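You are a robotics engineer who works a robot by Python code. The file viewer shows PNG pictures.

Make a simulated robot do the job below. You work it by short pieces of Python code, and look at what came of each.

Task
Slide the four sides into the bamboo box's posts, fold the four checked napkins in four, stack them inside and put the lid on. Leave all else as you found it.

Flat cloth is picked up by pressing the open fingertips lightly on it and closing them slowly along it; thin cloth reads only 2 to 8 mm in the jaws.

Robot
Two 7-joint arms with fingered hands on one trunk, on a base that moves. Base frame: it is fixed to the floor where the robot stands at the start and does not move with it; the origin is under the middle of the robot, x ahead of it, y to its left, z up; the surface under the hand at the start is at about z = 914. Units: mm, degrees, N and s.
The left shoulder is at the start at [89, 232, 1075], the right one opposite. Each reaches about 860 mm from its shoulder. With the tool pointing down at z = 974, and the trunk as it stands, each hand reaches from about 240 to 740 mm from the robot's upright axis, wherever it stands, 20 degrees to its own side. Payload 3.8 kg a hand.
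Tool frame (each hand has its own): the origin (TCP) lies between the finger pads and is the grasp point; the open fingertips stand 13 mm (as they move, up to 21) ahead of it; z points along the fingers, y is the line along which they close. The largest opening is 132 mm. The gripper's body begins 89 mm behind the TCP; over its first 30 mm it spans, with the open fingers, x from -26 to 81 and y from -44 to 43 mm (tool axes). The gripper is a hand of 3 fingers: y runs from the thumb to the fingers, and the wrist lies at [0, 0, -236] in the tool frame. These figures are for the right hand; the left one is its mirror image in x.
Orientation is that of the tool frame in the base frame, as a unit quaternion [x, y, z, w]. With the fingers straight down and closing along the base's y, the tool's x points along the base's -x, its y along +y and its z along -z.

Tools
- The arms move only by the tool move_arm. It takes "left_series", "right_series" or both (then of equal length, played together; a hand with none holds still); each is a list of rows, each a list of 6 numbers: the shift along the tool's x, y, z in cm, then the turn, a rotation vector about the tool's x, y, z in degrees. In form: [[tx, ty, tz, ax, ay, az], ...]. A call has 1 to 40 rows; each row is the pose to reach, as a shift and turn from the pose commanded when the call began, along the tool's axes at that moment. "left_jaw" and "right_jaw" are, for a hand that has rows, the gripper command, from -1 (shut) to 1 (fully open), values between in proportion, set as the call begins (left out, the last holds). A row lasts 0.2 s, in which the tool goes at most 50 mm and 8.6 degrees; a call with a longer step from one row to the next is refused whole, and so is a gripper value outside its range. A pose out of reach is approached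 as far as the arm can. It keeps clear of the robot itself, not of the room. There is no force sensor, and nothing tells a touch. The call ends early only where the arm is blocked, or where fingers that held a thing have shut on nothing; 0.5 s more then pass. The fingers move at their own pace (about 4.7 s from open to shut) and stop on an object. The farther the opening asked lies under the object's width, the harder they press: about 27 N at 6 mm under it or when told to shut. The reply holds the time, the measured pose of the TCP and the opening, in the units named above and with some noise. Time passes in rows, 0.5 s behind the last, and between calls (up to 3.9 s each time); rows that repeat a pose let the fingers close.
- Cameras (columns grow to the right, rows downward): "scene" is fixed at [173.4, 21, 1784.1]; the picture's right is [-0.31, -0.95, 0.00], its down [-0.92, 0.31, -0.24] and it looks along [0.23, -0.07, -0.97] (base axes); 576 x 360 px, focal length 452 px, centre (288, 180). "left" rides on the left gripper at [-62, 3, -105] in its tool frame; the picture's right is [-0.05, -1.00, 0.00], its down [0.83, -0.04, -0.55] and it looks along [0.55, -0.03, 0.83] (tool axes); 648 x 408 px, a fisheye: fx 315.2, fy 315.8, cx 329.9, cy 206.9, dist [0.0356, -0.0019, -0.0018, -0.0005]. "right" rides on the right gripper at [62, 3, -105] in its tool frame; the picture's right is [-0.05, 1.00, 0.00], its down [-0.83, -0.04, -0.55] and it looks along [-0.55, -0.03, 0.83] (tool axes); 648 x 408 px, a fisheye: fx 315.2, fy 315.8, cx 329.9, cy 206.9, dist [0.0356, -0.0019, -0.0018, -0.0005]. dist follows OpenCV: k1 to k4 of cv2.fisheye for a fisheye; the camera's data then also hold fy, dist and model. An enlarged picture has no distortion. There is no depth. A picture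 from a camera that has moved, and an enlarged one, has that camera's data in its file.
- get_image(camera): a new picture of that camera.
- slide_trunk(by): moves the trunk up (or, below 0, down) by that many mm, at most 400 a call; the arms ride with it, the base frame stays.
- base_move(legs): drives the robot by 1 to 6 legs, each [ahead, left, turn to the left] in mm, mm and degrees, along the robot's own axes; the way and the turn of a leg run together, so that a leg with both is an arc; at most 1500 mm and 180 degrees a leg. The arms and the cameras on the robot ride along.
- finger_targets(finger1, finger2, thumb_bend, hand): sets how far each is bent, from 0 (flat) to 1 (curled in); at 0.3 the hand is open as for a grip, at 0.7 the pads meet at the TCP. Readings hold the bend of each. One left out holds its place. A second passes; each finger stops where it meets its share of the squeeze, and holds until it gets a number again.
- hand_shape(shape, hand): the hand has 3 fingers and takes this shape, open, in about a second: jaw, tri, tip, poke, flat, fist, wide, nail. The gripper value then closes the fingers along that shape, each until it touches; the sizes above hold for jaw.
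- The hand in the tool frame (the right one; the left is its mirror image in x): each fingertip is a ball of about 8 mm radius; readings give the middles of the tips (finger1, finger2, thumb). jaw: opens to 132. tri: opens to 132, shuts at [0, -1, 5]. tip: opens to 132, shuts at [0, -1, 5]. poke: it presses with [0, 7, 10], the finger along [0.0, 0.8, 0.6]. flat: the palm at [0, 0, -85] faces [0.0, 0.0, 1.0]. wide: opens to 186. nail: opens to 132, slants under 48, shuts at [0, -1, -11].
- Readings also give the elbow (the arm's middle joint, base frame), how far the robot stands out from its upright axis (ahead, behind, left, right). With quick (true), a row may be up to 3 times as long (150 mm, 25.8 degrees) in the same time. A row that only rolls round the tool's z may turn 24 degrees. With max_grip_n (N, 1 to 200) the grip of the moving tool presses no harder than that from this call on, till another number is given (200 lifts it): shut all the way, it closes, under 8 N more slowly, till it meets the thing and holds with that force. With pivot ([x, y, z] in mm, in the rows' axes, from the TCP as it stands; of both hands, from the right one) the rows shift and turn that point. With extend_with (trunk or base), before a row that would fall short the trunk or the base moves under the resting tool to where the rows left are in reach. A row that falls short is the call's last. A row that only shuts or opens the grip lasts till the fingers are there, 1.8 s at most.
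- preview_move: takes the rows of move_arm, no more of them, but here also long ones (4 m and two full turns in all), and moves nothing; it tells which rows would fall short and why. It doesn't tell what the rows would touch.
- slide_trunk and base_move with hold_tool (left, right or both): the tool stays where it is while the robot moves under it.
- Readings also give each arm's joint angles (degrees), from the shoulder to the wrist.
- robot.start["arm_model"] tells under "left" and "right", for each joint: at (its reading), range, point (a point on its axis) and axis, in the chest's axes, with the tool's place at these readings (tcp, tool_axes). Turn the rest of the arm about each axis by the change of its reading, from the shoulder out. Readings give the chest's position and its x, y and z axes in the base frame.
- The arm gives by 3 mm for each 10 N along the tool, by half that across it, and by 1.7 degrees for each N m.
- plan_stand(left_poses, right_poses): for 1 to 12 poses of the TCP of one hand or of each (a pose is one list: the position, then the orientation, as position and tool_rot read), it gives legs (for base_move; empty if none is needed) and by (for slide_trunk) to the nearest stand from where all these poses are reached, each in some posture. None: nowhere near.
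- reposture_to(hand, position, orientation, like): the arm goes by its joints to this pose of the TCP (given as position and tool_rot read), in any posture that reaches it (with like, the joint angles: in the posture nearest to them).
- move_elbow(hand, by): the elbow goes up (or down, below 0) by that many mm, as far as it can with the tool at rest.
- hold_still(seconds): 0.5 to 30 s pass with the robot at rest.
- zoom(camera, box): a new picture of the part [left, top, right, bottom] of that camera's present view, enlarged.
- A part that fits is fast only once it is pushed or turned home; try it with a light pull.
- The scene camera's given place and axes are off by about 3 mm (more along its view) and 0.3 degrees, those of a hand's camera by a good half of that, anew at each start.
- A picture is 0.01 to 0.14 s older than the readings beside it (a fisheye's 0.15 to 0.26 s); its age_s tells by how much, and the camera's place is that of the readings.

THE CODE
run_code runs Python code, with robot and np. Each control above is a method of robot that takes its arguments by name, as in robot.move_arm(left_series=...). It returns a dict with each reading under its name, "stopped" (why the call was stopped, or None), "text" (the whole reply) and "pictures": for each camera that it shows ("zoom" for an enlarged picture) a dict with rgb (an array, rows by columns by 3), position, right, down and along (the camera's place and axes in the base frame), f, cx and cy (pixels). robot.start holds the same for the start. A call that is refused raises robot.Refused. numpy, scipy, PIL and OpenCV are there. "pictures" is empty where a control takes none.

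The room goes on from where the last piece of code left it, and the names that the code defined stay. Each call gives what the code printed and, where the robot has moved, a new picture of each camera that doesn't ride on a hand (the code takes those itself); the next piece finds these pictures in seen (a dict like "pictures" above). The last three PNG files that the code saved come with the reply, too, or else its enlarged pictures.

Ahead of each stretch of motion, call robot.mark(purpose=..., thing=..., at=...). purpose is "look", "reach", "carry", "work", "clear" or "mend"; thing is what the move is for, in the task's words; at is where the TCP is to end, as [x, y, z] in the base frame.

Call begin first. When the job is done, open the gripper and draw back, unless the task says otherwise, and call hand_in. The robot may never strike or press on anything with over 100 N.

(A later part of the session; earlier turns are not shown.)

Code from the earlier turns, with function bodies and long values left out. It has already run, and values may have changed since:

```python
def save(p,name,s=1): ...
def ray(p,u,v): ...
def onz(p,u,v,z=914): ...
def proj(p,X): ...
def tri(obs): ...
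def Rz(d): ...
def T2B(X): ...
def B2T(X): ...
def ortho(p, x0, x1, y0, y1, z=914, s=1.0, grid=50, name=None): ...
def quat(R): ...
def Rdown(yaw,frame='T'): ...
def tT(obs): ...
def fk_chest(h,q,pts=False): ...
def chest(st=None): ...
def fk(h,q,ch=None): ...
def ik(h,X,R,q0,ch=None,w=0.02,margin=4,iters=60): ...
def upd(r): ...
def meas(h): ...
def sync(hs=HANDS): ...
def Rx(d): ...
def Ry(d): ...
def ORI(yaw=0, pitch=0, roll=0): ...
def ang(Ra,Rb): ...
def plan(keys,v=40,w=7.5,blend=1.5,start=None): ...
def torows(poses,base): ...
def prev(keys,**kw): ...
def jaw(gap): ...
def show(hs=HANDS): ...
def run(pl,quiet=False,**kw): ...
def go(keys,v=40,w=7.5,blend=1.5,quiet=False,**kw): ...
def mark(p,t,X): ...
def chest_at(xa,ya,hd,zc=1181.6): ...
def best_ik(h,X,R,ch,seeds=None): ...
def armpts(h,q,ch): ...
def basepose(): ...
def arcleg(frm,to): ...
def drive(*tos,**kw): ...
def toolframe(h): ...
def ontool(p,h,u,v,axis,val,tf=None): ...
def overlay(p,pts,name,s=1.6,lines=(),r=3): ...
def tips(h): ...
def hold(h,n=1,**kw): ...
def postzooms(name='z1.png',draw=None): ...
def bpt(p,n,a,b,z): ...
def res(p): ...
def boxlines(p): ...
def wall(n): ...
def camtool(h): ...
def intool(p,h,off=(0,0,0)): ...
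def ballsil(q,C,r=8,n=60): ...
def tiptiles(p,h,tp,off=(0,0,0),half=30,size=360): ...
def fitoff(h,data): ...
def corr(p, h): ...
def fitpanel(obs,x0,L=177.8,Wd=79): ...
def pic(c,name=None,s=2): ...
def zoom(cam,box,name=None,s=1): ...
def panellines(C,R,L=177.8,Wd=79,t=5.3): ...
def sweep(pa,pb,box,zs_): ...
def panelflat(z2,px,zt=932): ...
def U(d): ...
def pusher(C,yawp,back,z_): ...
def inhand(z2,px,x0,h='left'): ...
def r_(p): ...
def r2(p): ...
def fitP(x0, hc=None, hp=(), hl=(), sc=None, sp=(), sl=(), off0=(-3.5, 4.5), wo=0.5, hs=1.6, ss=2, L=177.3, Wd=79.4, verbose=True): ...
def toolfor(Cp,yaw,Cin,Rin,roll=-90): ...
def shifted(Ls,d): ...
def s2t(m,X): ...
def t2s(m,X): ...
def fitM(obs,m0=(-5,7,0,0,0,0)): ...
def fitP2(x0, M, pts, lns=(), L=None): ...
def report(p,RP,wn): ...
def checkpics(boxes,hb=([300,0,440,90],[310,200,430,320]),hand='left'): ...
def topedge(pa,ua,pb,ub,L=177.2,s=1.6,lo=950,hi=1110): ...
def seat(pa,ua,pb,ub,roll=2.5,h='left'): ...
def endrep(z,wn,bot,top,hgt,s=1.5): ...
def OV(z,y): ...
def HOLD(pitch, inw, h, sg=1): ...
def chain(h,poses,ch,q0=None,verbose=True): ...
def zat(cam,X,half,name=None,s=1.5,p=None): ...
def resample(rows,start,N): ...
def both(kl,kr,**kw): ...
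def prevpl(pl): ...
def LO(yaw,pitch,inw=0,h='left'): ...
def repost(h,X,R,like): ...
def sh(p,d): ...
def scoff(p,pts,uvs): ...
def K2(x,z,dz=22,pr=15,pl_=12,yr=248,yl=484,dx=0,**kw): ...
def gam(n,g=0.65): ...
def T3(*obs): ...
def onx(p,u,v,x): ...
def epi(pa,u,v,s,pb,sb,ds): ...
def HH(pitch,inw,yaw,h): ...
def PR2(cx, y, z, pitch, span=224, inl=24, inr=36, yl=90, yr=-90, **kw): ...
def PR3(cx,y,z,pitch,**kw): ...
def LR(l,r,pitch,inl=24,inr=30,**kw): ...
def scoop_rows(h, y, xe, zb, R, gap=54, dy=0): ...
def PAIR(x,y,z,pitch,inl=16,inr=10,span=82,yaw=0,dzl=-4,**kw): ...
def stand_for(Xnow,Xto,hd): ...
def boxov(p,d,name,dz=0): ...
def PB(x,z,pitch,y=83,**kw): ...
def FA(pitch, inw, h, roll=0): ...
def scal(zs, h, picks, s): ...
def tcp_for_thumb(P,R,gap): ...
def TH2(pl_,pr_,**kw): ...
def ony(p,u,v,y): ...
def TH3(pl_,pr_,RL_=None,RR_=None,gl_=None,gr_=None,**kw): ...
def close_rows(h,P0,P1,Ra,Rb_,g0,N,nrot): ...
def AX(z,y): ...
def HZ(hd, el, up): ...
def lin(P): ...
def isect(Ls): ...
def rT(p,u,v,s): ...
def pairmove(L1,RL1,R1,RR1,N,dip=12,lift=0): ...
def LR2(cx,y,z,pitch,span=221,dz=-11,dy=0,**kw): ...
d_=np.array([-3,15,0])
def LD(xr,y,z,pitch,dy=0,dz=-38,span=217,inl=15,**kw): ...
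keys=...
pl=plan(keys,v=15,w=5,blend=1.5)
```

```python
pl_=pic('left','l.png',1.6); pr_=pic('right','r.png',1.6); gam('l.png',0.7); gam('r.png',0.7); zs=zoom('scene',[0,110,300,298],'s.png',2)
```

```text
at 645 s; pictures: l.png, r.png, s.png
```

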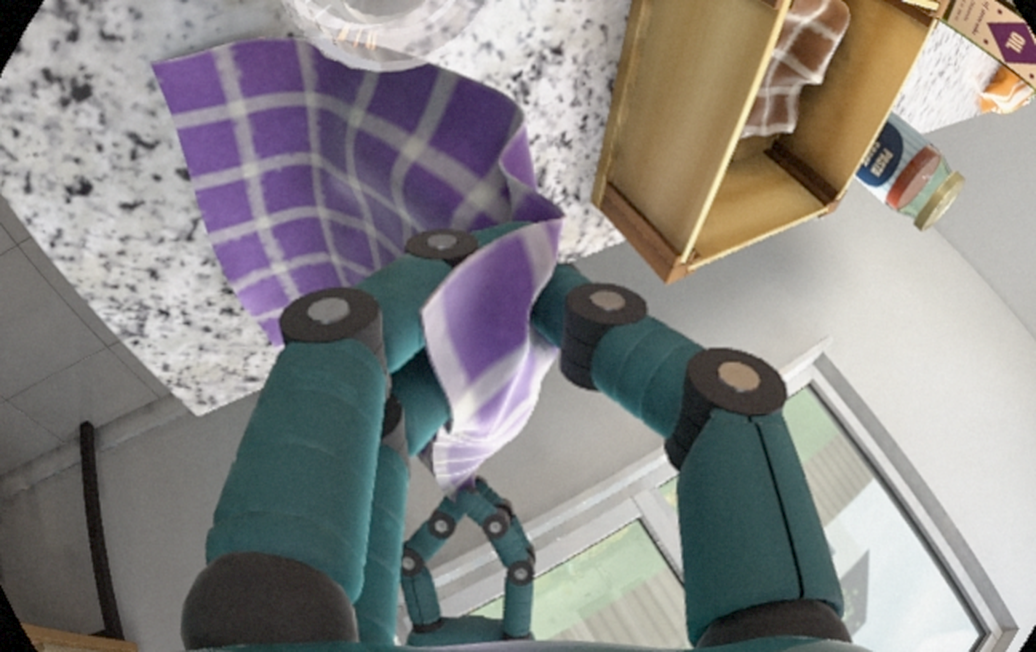

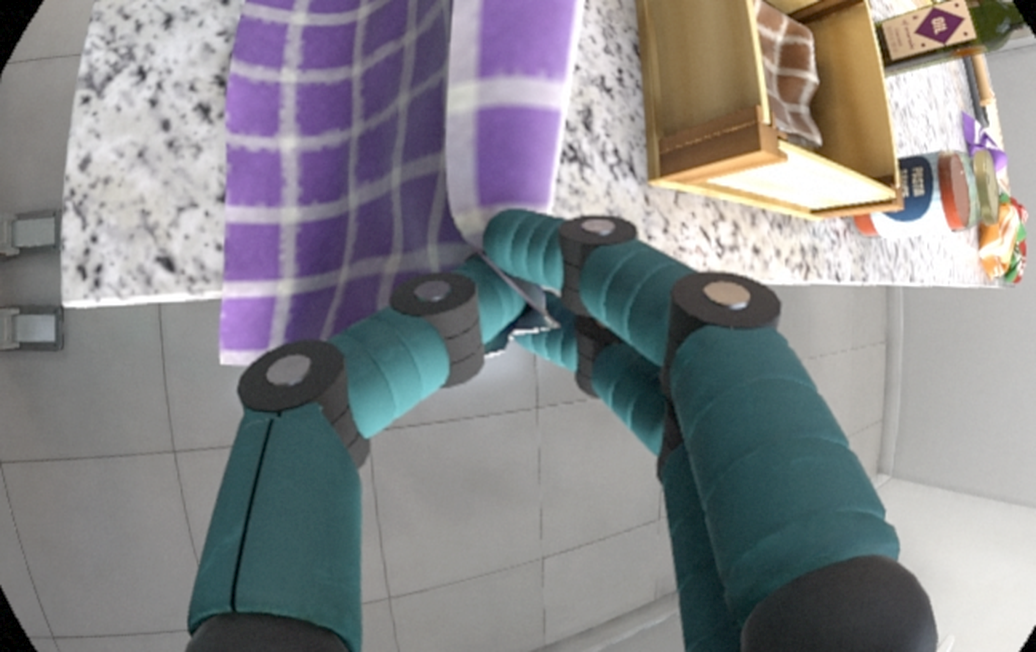

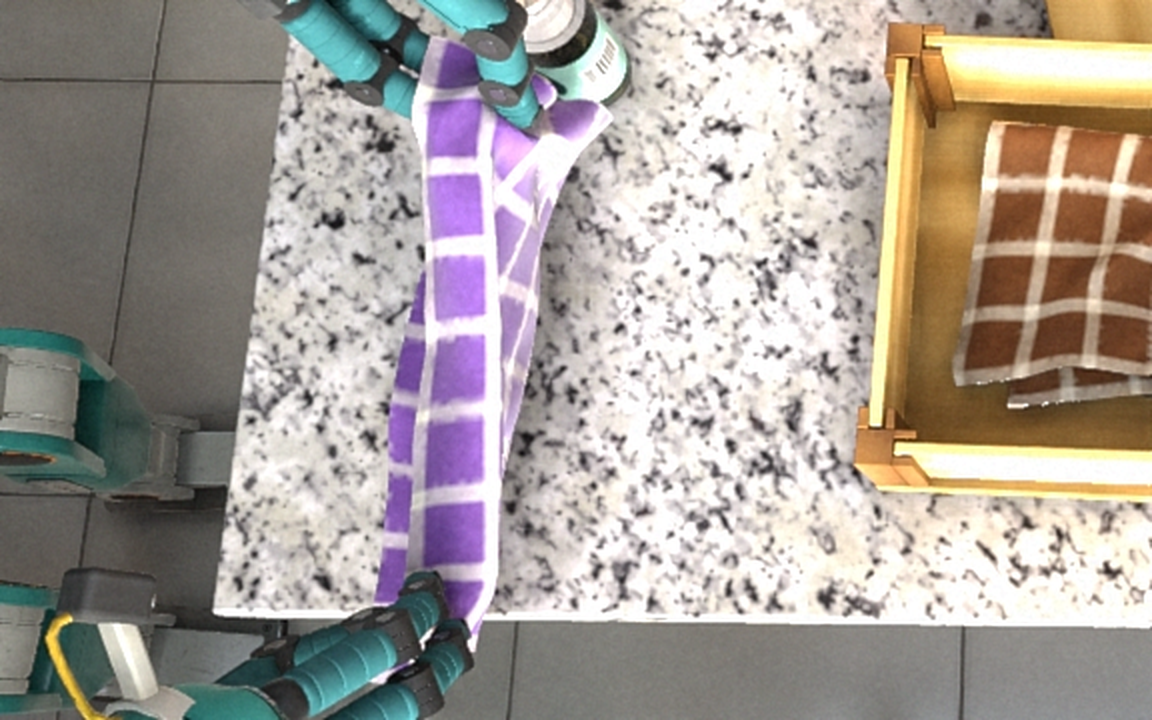

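```python
for (u,v) in [(245,0),(226,100),(225,215),(220,298),(220,363),(290,298),(62,305)]: print('R',B2T(onz(pr_,u/1.6,v/1.6,918)).round(1))
for (u,v) in [(152,64),(178,135),(212,245),(270,340),(228,42),(300,38),(197,415)]: print('L',B2T(onz(pl_,u/1.6,v/1.6,916)).round(1))
for (u,v) in [(412,295),(390,410),(378,595)]: print('S',(B2T(onz(zs,u/2,v/2,915))+d_).round(1))
print(tips('left'),tips('right'))
```

```text
R [338.  442.4 918. ]
R [280.7 445.9 918. ]
R [223.9 443.8 918. ]
R [185.9 447.  918. ]
R [156.4 449.1 918. ]
R [184.  413.8 918. ]
R [188.  525.5 918. ]
L [427.8 437.  916. ]
L [392.1 438.7 916. ]
L [325.9 448.6 916. ]
L [235.4 448.5 916. ]
L [424.6 404.3 916. ]
L [416.2 374.8 916. ]
L [190.8 529.1 916. ]
S [349.5 448.3 915. ]
S [289.8 453.3 915. ]
S [197.6 449.3 915. ]
[array([ 407.3,  347.4, 1062.7]), array([ 384.2,  350.8, 1070.3]), array([ 396.7,  342.2, 1071.2])] [array([ 190.8,  368. , 1059.7]), array([ 172.2,  357. , 1049.8]), array([ 180.6,  369.9, 1051. ])]
at 645 s; pictures: none, as the robot has not moved
```

```python
keys=[LR((396,312,1040),(177,335,1038),30,inl=18),LR((394,290,1016),(175,315,1021),30,inl=14),LR((393,325,1006),(174,350,1012),30,inl=12),LR((392,360,990),(173,390,993),30,inl=12)]
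pl=plan(keys,v=11,w=5,blend=1.0)
if prevpl(pl):
    mark('work','purple napkin',keys[-1]['left'][0]); run(pl)
```

```text
16 rows: every row is in reach
left T [391.2 360.1 990.1] err [-0.8  0.1  0.1] aerr 0.4 gap 0.0 q [  91   48  -76   77   78  -57 -130] elb [ 643.  695. 1208.]
right T [171.8 389.4 993. ] err [-1.2 -0.6  0. ] aerr 0.2 gap 0.0 q [ 99  56 -96  82 112 -32  29] elb [-120.  722. 1252.]
at 650 s; pictures: scene
```

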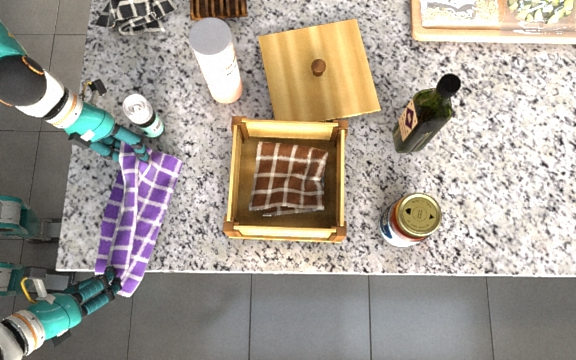

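```python
pl_=pic('left','l.png',1.6); pr_=pic('right','r.png',1.6); gam('l.png',0.7); gam('r.png',0.7); zs=zoom('scene',[0,110,300,298],'s.png',2)
```

```text
at 650 s; pictures: l.png, r.png, s.png
```

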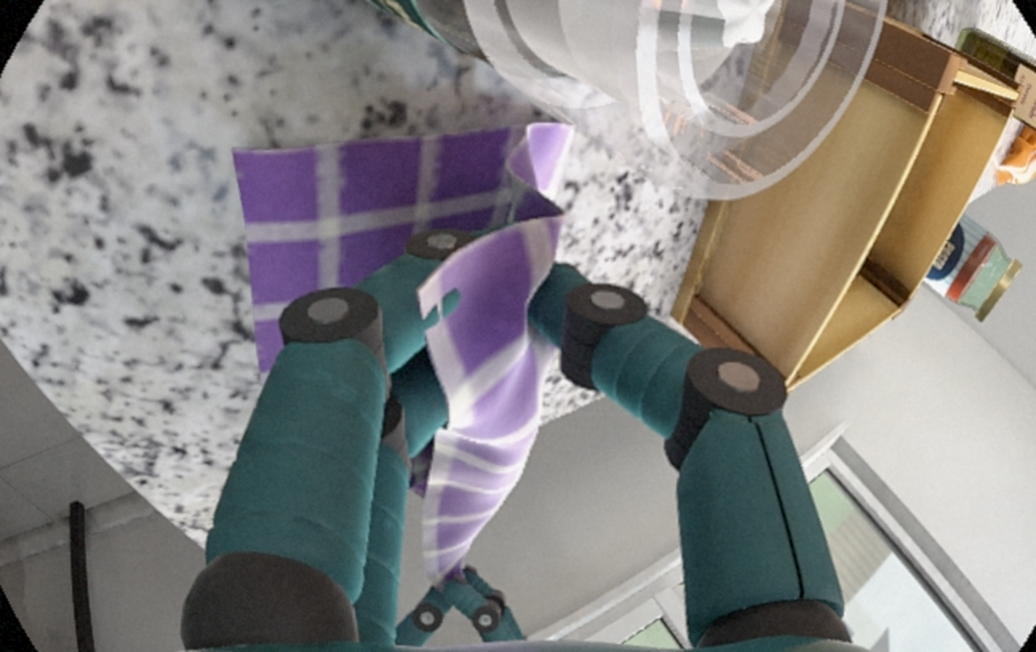

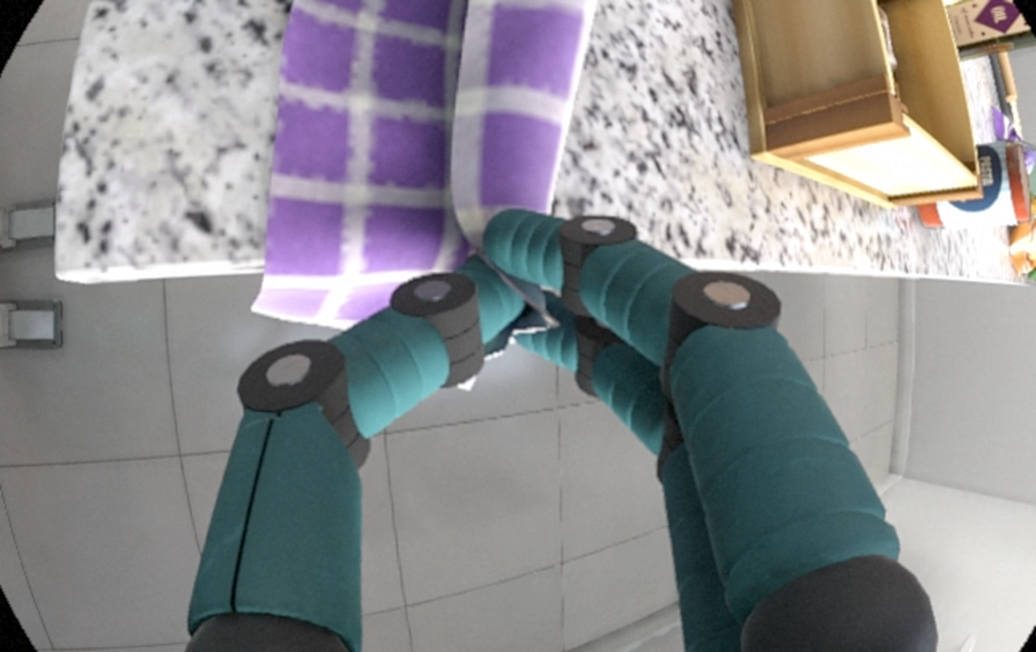

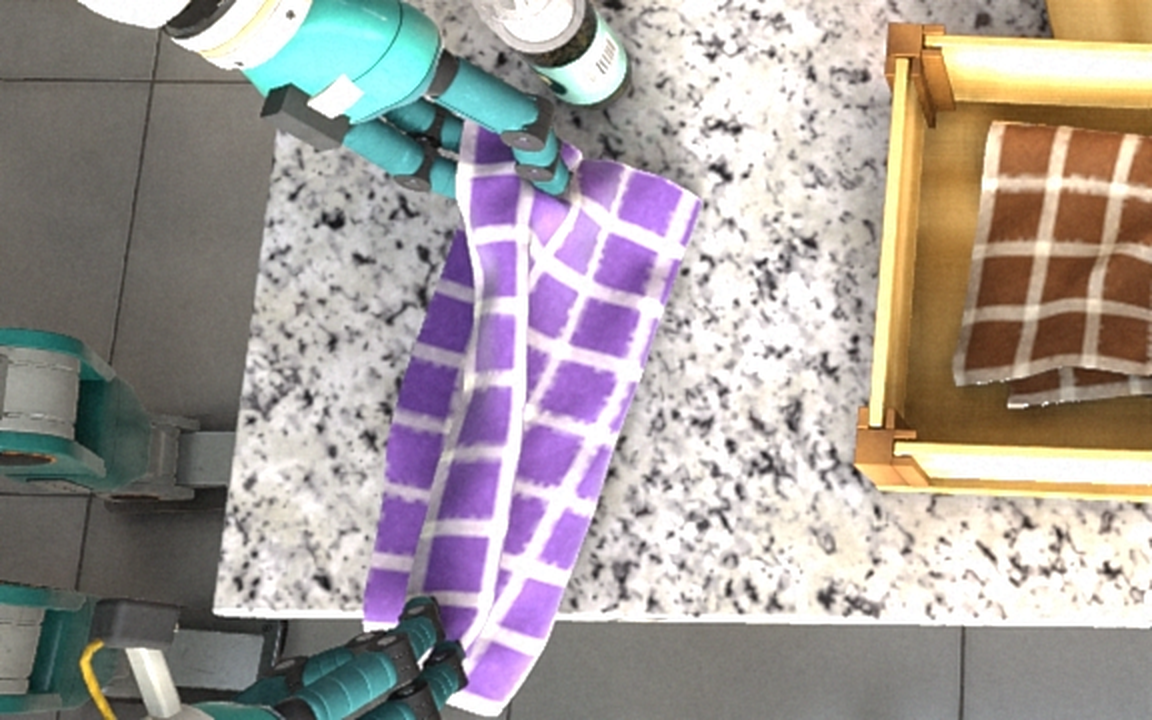

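```python
za=zoom('scene',[70,230,190,305],'s.png',2)
for nm,(u,v,z) in dict(fe_near=(365,625,913),fe1=(385,450,915),fe2=(430,310,915),fe3=(460,235,915),foldL=(700,200,930),f2=(640,380,930),f3=(590,520,930),f4=(555,620,925),foldN=(500,712,915)).items(): print(nm,(B2T(onz(zs,u/2,v/2,z))+d_).round(1))
for (u,v) in [(293,0),(272,190),(264,275),(251,310),(350,330),(465,390),(57,278)]: print('R',B2T(onz(pr_,u/1.6,v/1.6,918)).round(1))
for (u,v) in [(233,150),(246,235),(260,370),(330,145),(430,138),(520,128),(572,125)]: print('L',B2T(onz(pl_,u/1.6,v/1.6,916)).round(1))
zl=zoom('left',[270,40,390,160],'l.png',1.3); gam('l.png',0.8)
```

```text
fe_near [183.1 454.9 913. ]
fe1 [269.4 453.6 915. ]
fe2 [341.7 438.3 915. ]
fe3 [381.7 426.8 915. ]
foldL [397.4 299.8 930. ]
f2 [303.7 323.7 930. ]
f3 [234.  343.1 930. ]
f4 [186.  357.8 925. ]
foldN [142.3 383.9 915. ]
R [288.3 443.3 918. ]
R [212.2 446.5 918. ]
R [183.  449.6 918. ]
R [171.5 454.7 918. ]
R [162.3 420.4 918. ]
R [136.3 378.1 918. ]
R [186.7 524.2 918. ]
L [418.3 422.  916. ]
L [388.5 426.1 916. ]
L [327.6 440.9 916. ]
L [411.2 392.5 916. ]
L [405.5 359.1 916. ]
L [402.7 324.4 916. ]
L [400.3 301.4 916. ]
at 650 s; pictures: s.png, l.png
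```

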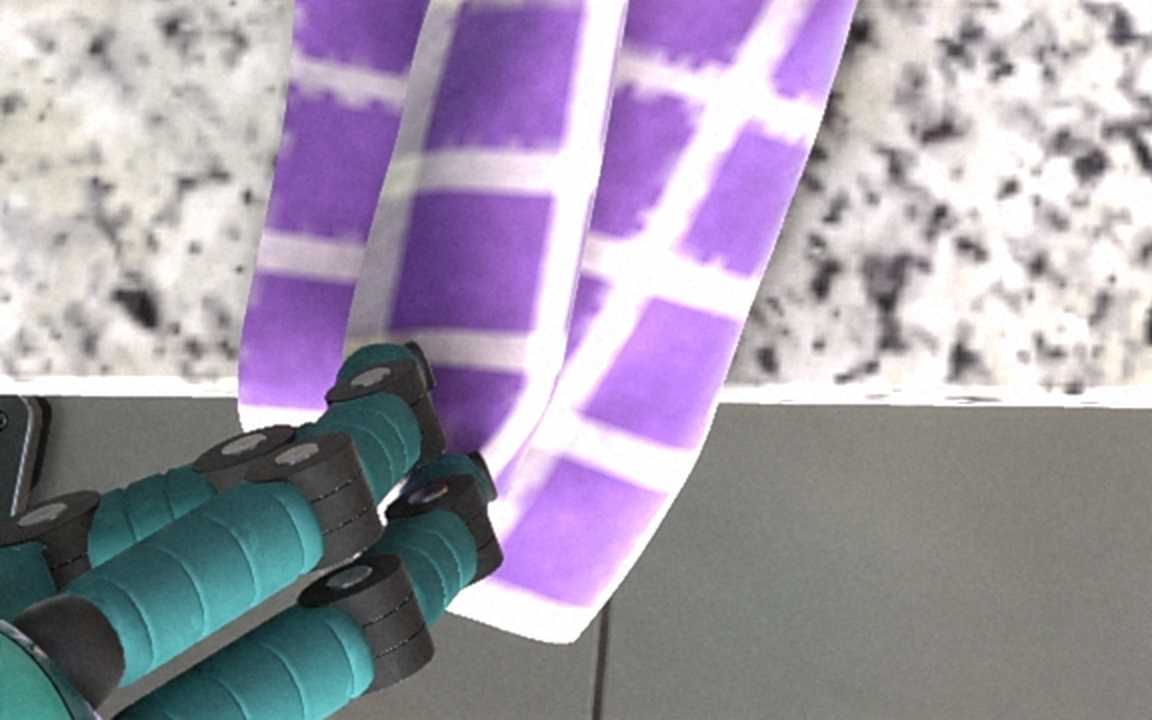

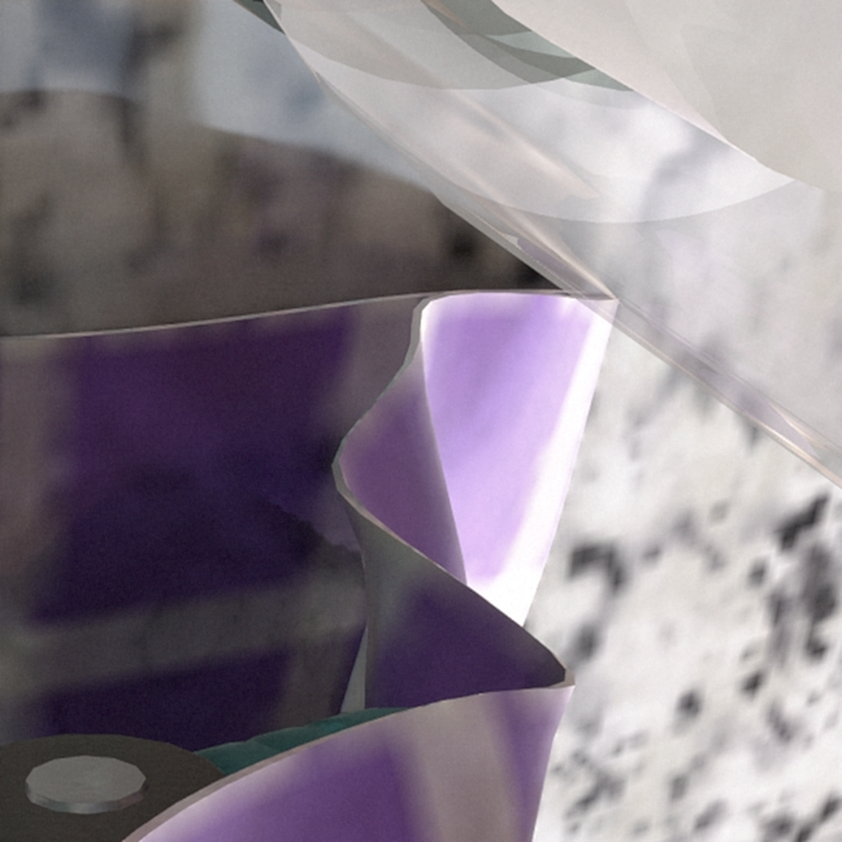

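```python
keys=[LR((391,335,1000),(173,345,996),30,inl=12),LR((391,305,1004),(173,290,990),30,inl=12)]
pl=plan(keys,v=11,w=5,blend=1.0)
if prevpl(pl):
    mark('mend','purple napkin',keys[-1]['right'][0]); run(pl)
```

```text
11 rows: every row is in reach
left T [ 390.2  306.  1004.5] err [-0.8  1.   0.5] aerr 0.3 gap 0.0 q [  93   38  -74   55   84  -59 -144] elb [ 590.  678. 1205.]
right T [172.3 290.4 990.1] err [-0.7  0.4  0.1] aerr 0.2 gap 0.0 q [ 93  35 -84  38 125 -48   2] elb [ -24.  681. 1196.]
at 652 s; pictures: scene
```

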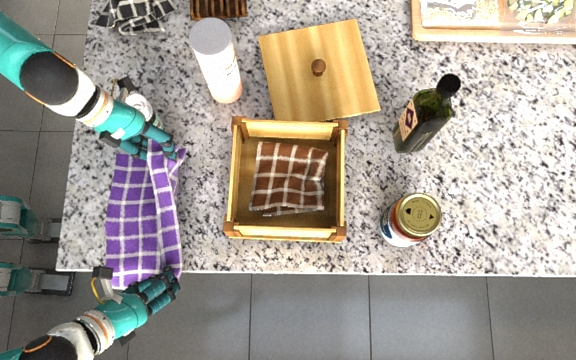

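```python
pl_=pic('left','l.png',1.6); pr_=pic('right','r.png',1.6); gam('l.png',0.7); gam('r.png',0.7); zs=zoom('scene',[0,110,300,298],'s.png',2)
```

```text
at 652 s; pictures: l.png, r.png, s.png
```

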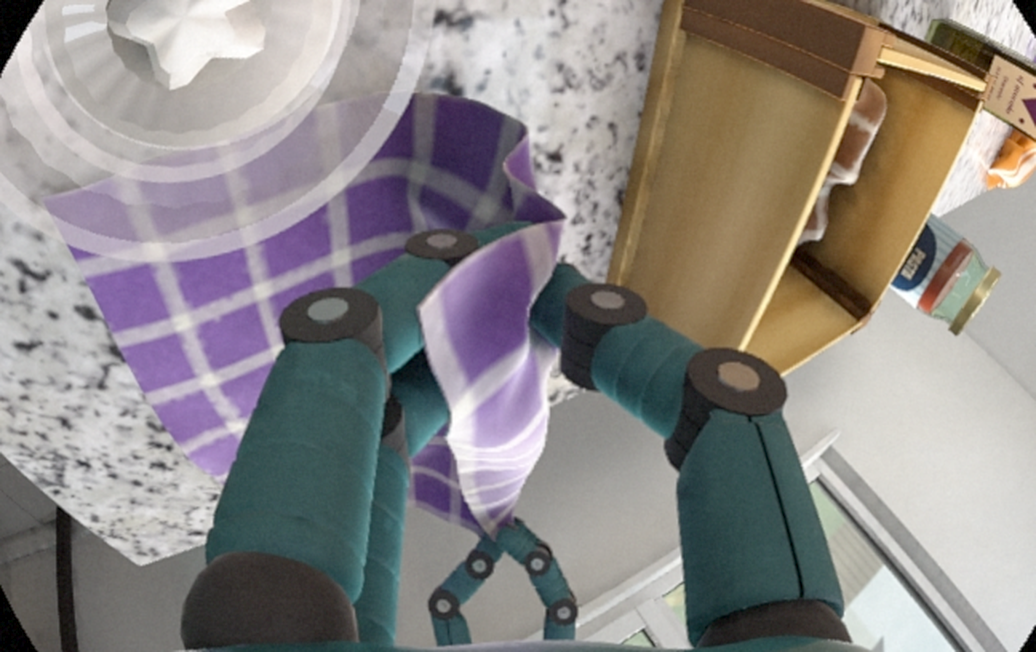

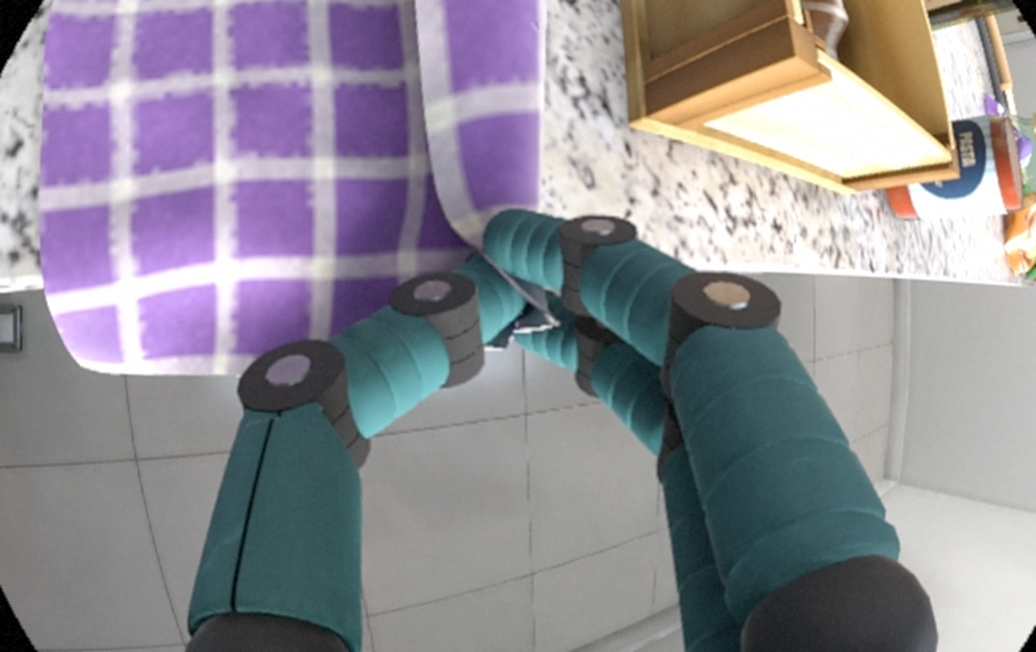

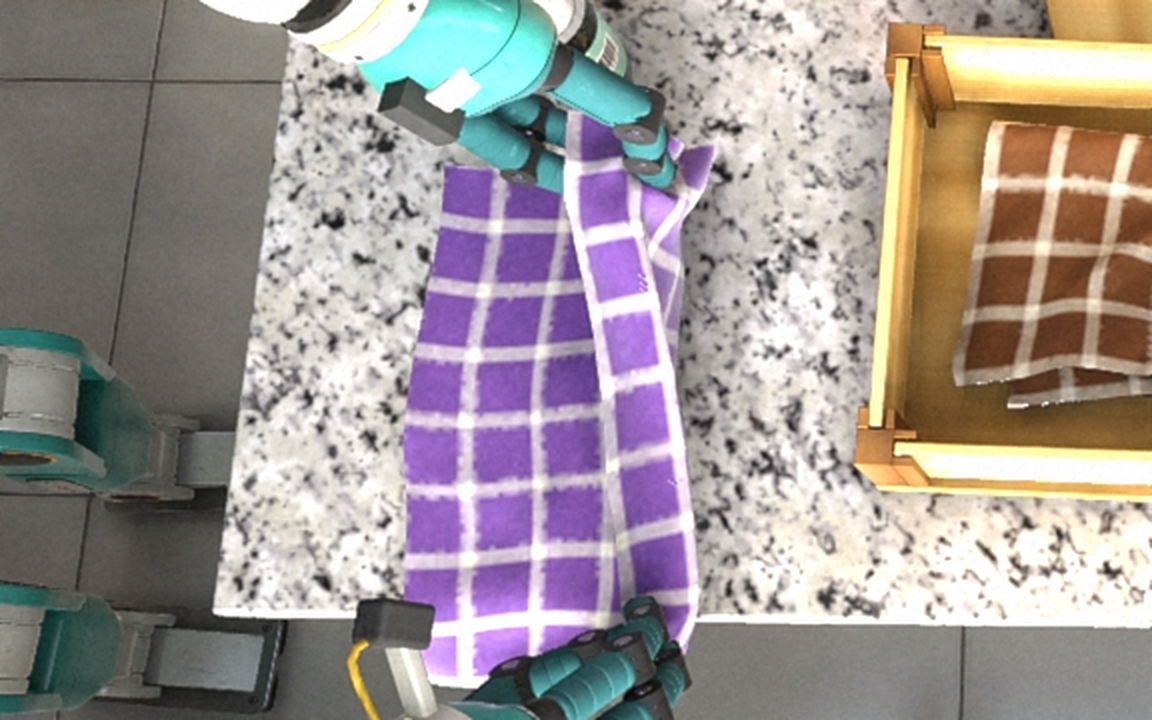

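```python
for nm,(u,v,z) in dict(feL=(445,166,915),fe1=(420,330,915),fe2=(405,500,915),fe3=(405,610,915),feN=(425,682,908),s1=(468,490,915),s2=(537,485,915),s3=(605,480,915)).items(): print(nm,(B2T(onz(zs,u/2,v/2,z))+d_).round(1))
for (u,v) in [(45,95),(40,200),(48,305),(80,368),(125,290),(225,280),(325,270),(410,262),(220,375)]: print('R',B2T(onz(pr_,u/1.6,v/1.6,918)).round(1))
for (u,v) in [(43,200),(120,345),(205,465),(330,215),(420,165),(420,95)]: print('L',B2T(onz(pl_,u/1.6,v/1.6,916)).round(1))
keys=[LR((391,322,1003),(171,325,987),30,inl=12),LR((391,350,989),(169,372,980),30,inl=12)]
pl=plan(keys,v=11,w=5,blend=1.0)
if prevpl(pl):
    mark('work','purple napkin',keys[-1]['right'][0]); run(pl)
```

```text
feL [419.  438.3 915. ]
fe1 [331.2 442.3 915. ]
fe2 [244.4 440.9 915. ]
fe3 [190.5 435.2 915. ]
feN [156.1 424.5 908. ]
s1 [249.7 409.8 915. ]
s2 [252.6 375.5 915. ]
s3 [255.4 341.6 915. ]
R [250.5 433.9 918. ]
R [213.1 431.  918. ]
R [178.4 427.5 918. ]
R [157.3 417.  918. ]
R [181.2 398.6 918. ]
R [182.3 363.7 918. ]
R [184.  329.4 918. ]
R [185.9 298.7 918. ]
R [151.4 367.6 918. ]
L [417.9 436.3 916. ]
L [351.8 437.9 916. ]
L [263.1 439.3 916. ]
L [376.9 341.3 916. ]
L [388.  304.6 916. ]
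L [415.5 302.9 916. ]
9 rows: every row is in reach
left T [390.3 350.  988.4] err [-0.7 -0.  -0.6] aerr 0.4 gap 0.0 q [  91   46  -77   73   79  -57 -132] elb [ 633.  690. 1208.]
right T [168.8 371.8 980.2] err [-0.2 -0.2  0.2] aerr 0.2 gap 0.0 q [ 97  53 -95  76 116 -32  24] elb [-110.  714. 1237.]
at 655 s; pictures: scene
```

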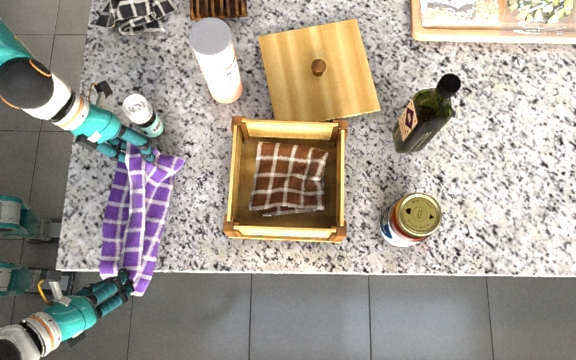

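```python
pl_=pic('left','l.png',1.6); pr_=pic('right','r.png',1.6); gam('l.png',0.7); gam('r.png',0.7); zs=zoom('scene',[0,110,300,298],'s.png',2)
```

```text
at 655 s; pictures: l.png, r.png, s.png
```

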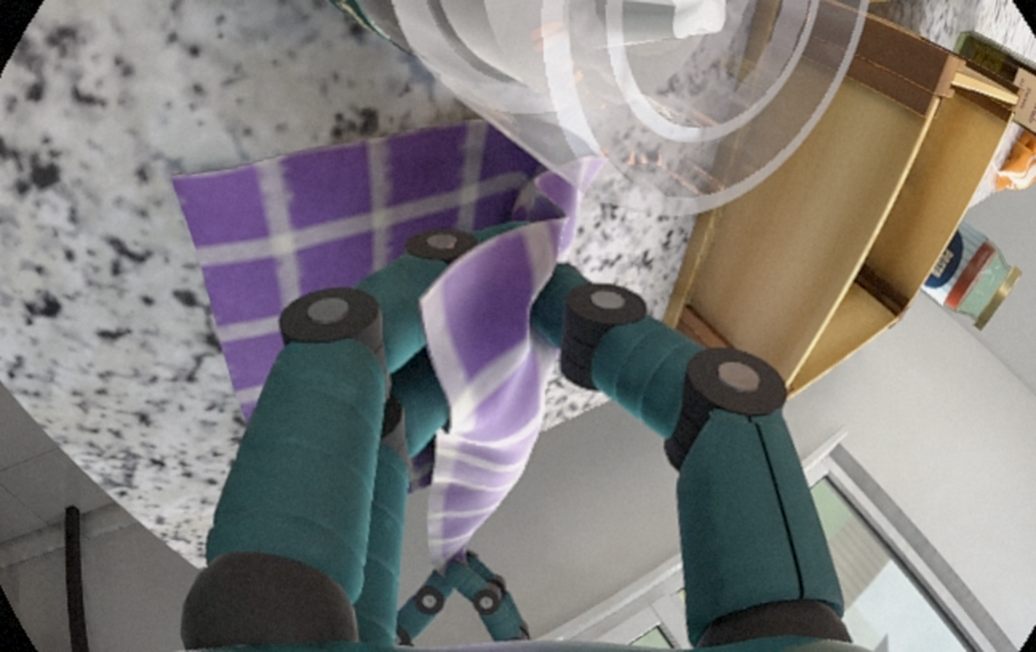

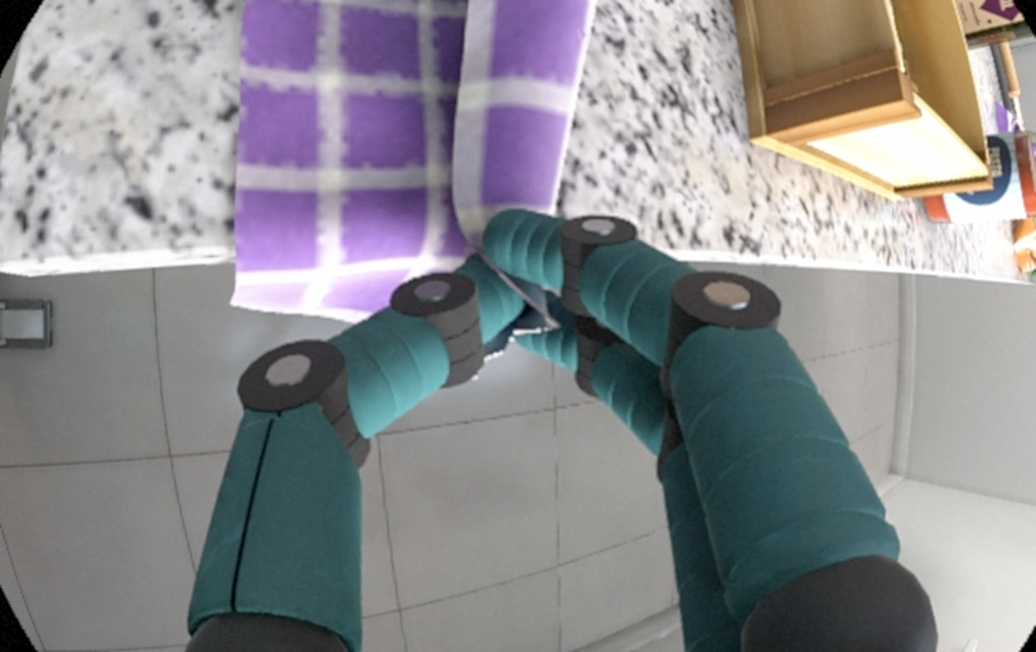

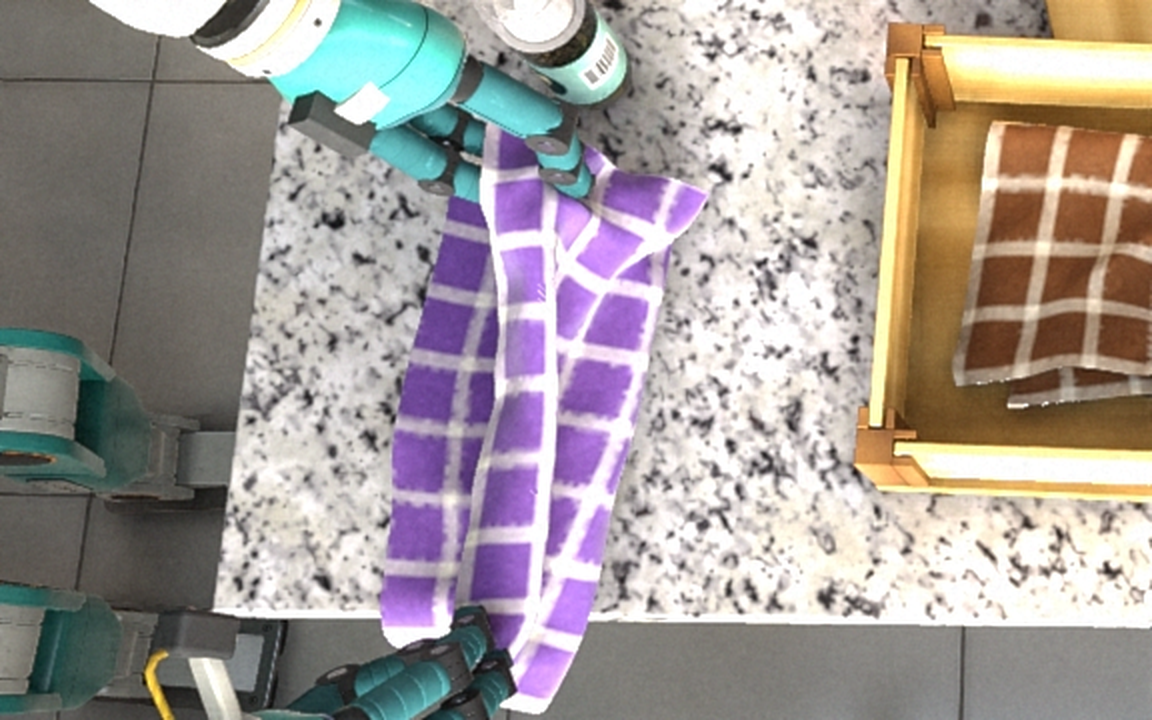

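```python
za=zoom('scene',[80,225,200,300],'s.png',2); zr=zoom('right',[200,0,400,200],'r.png',1.4); gam('r.png',0.7); zb=zoom('scene',[100,130,220,205],'s2.png',2)
for nm,(u,v,z) in dict(fe1=(420,310,915),fe2=(390,500,915),feN=(383,638,912),fL=(708,190,935),f2=(650,360,930),f3=(605,540,928),f4=(590,620,925),foldN=(545,710,915)).items(): print(nm,(B2T(onz(zs,u/2,v/2,z))+d_).round(1))
for (u,v) in [(240,75),(235,180),(230,303),(330,180),(435,180),(350,322),(475,378)]: print('R',B2T(onz(pr_,u/1.6,v/1.6,918)).round(1))
```

```text
fe1 [341.7 443.4 915. ]
fe2 [244.4 448.4 915. ]
feN [177.  445.8 912. ]
fL [401.4 294.8 935. ]
f2 [313.9 319.4 930. ]
f3 [224.5 335.6 928. ]
f4 [186.1 340.7 925. ]
foldN [143.4 362.1 915. ]
R [245.8 441.2 918. ]
R [209.4 440.7 918. ]
R [170.7 442.8 918. ]
R [209.1 409.5 918. ]
R [210.1 372.7 918. ]
R [162.3 404.2 918. ]
R [139.3 361.  918. ]
at 655 s; pictures: s.png, r.png, s2.png
```

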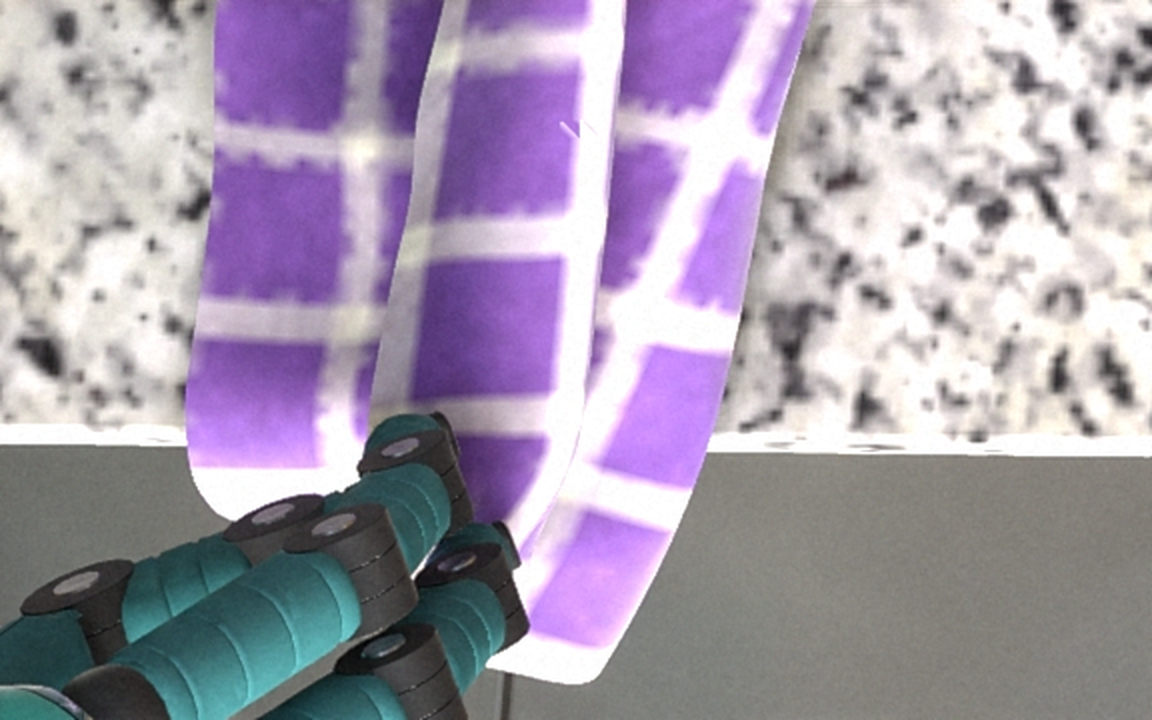

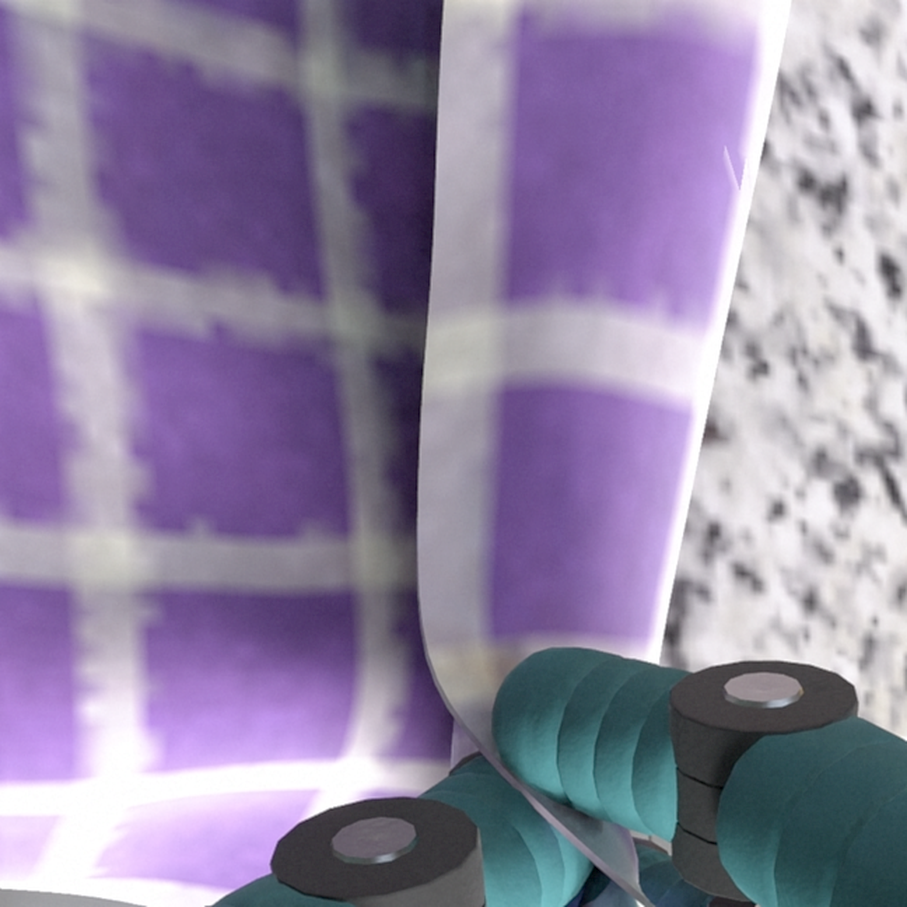

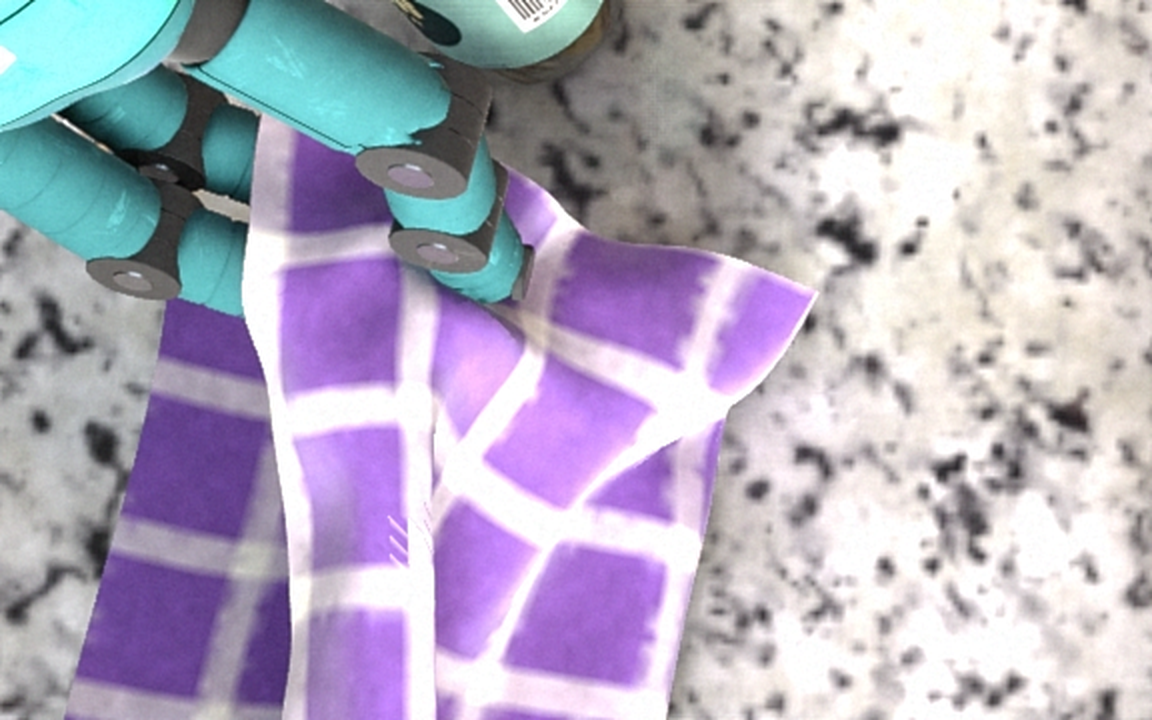

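```python
keys=[LR((391,325,998),(173,330,982),30,inl=12),LR((391,300,1000),(174,285,972),30,inl=12),LR((390,298,994),(174,272,955),30,inl=12),LR((390,318,992),(173,315,950),30,inl=12),LR((390,348,983),(171,365,950),30,inl=12)]
pl=plan(keys,v=11,w=5,blend=1.0)
if prevpl(pl):
    mark('mend','purple napkin',keys[-1]['right'][0]); run(pl)
```

```text
20 rows: every row is in reach
left T [389.7 348.1 983.7] err [-0.3  0.1  0.7] aerr 0.4 gap 0.0 q [  90   45  -76   73   78  -57 -132] elb [ 631.  690. 1203.]
right T [169.7 365.1 950.4] err [-1.3  0.1  0.4] aerr 0.6 gap 0.0 q [ 93  51 -94  73 114 -31  23] elb [-102.  708. 1217.]
at 659 s; pictures: scene
```

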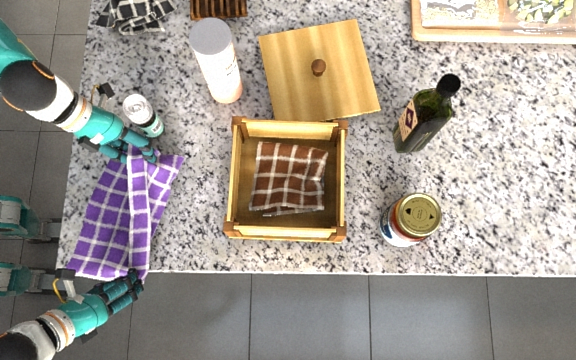

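```python
pl_=pic('left','l.png',1.6); pr_=pic('right','r.png',1.6); gam('l.png',0.7); gam('r.png',0.7); zs=zoom('scene',[0,110,300,298],'s.png',2)
```

```text
at 659 s; pictures: l.png, r.png, s.png
```

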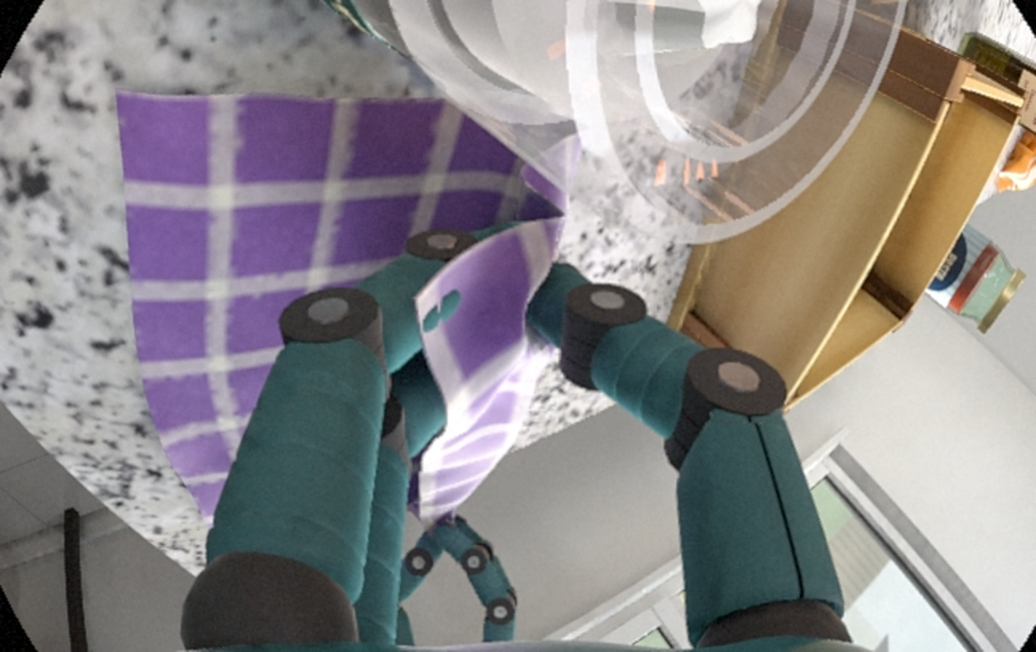

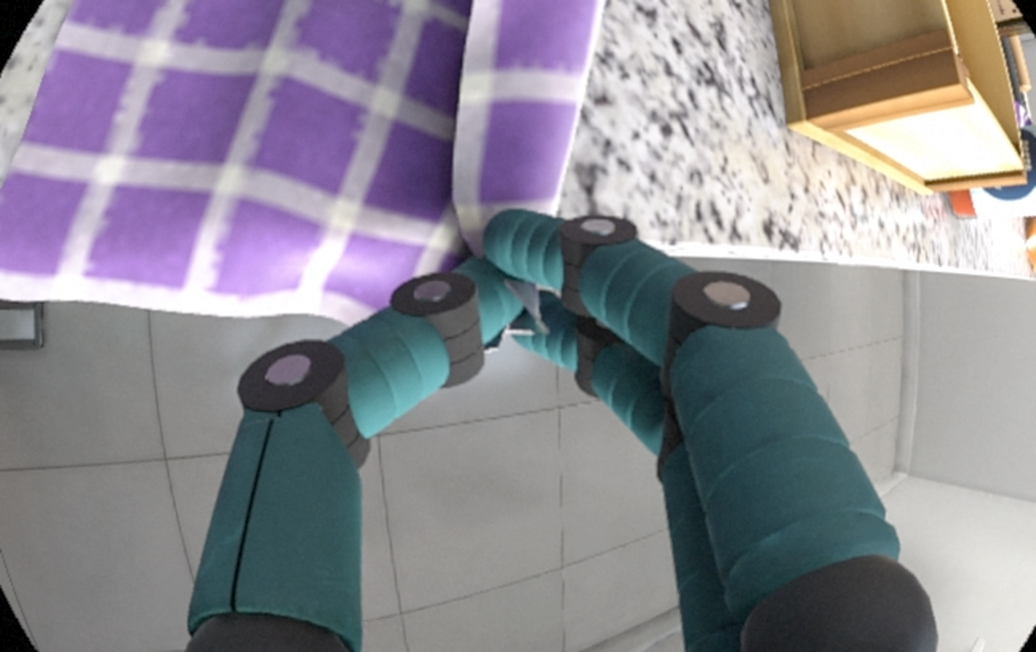

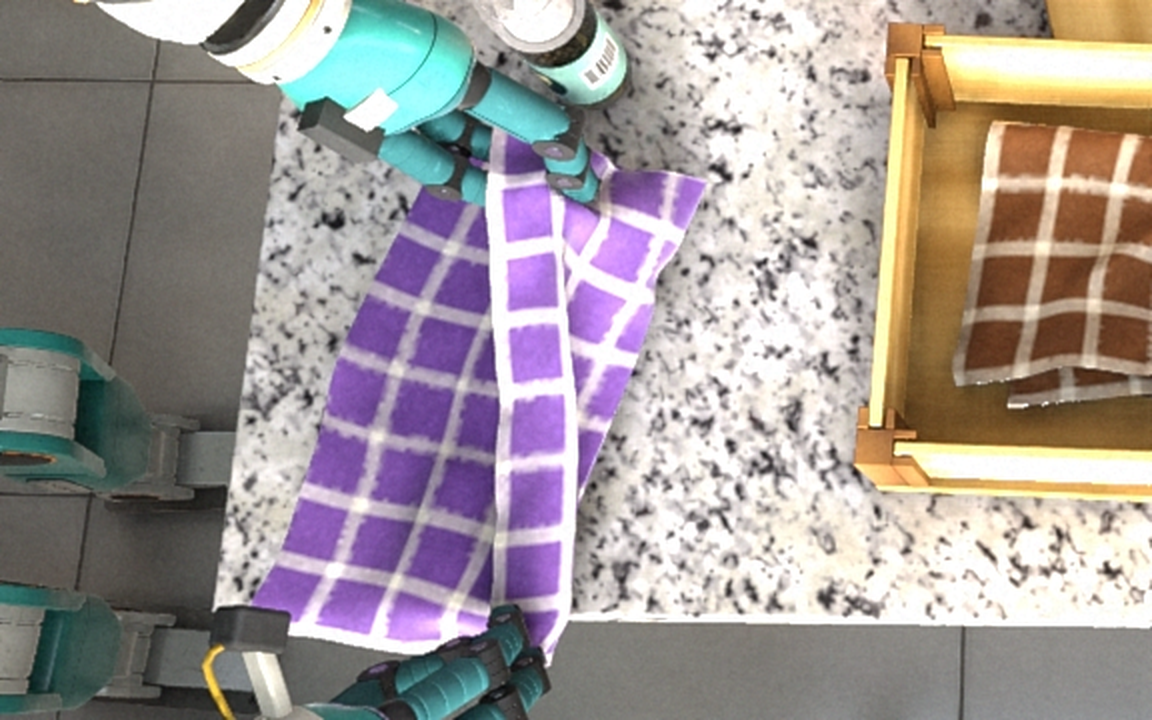

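```python
keys=[LR((391,330,998),(172,335,985),30,inl=12),LR((392,300,1004),(176,274,992),30,inl=12)]
pl=plan(keys,v=14,w=5,blend=1.0)
if prevpl(pl):
    mark('mend','purple napkin',keys[-1]['right'][0]); run(pl)
```

```text
9 rows: every row is in reach
left T [ 392.   300.3 1004. ] err [0.  0.3 0. ] aerr 0.3 gap 0.0 q [  93   37  -73   52   84  -59 -146] elb [ 585.  676. 1203.]
right T [175.4 274.2 992.1] err [-0.6  0.2  0.1] aerr 0.4 gap 0.0 q [ 93  28 -79  23 124 -54  -5] elb [  18.  674. 1186.]
at 662 s; pictures: scene
```

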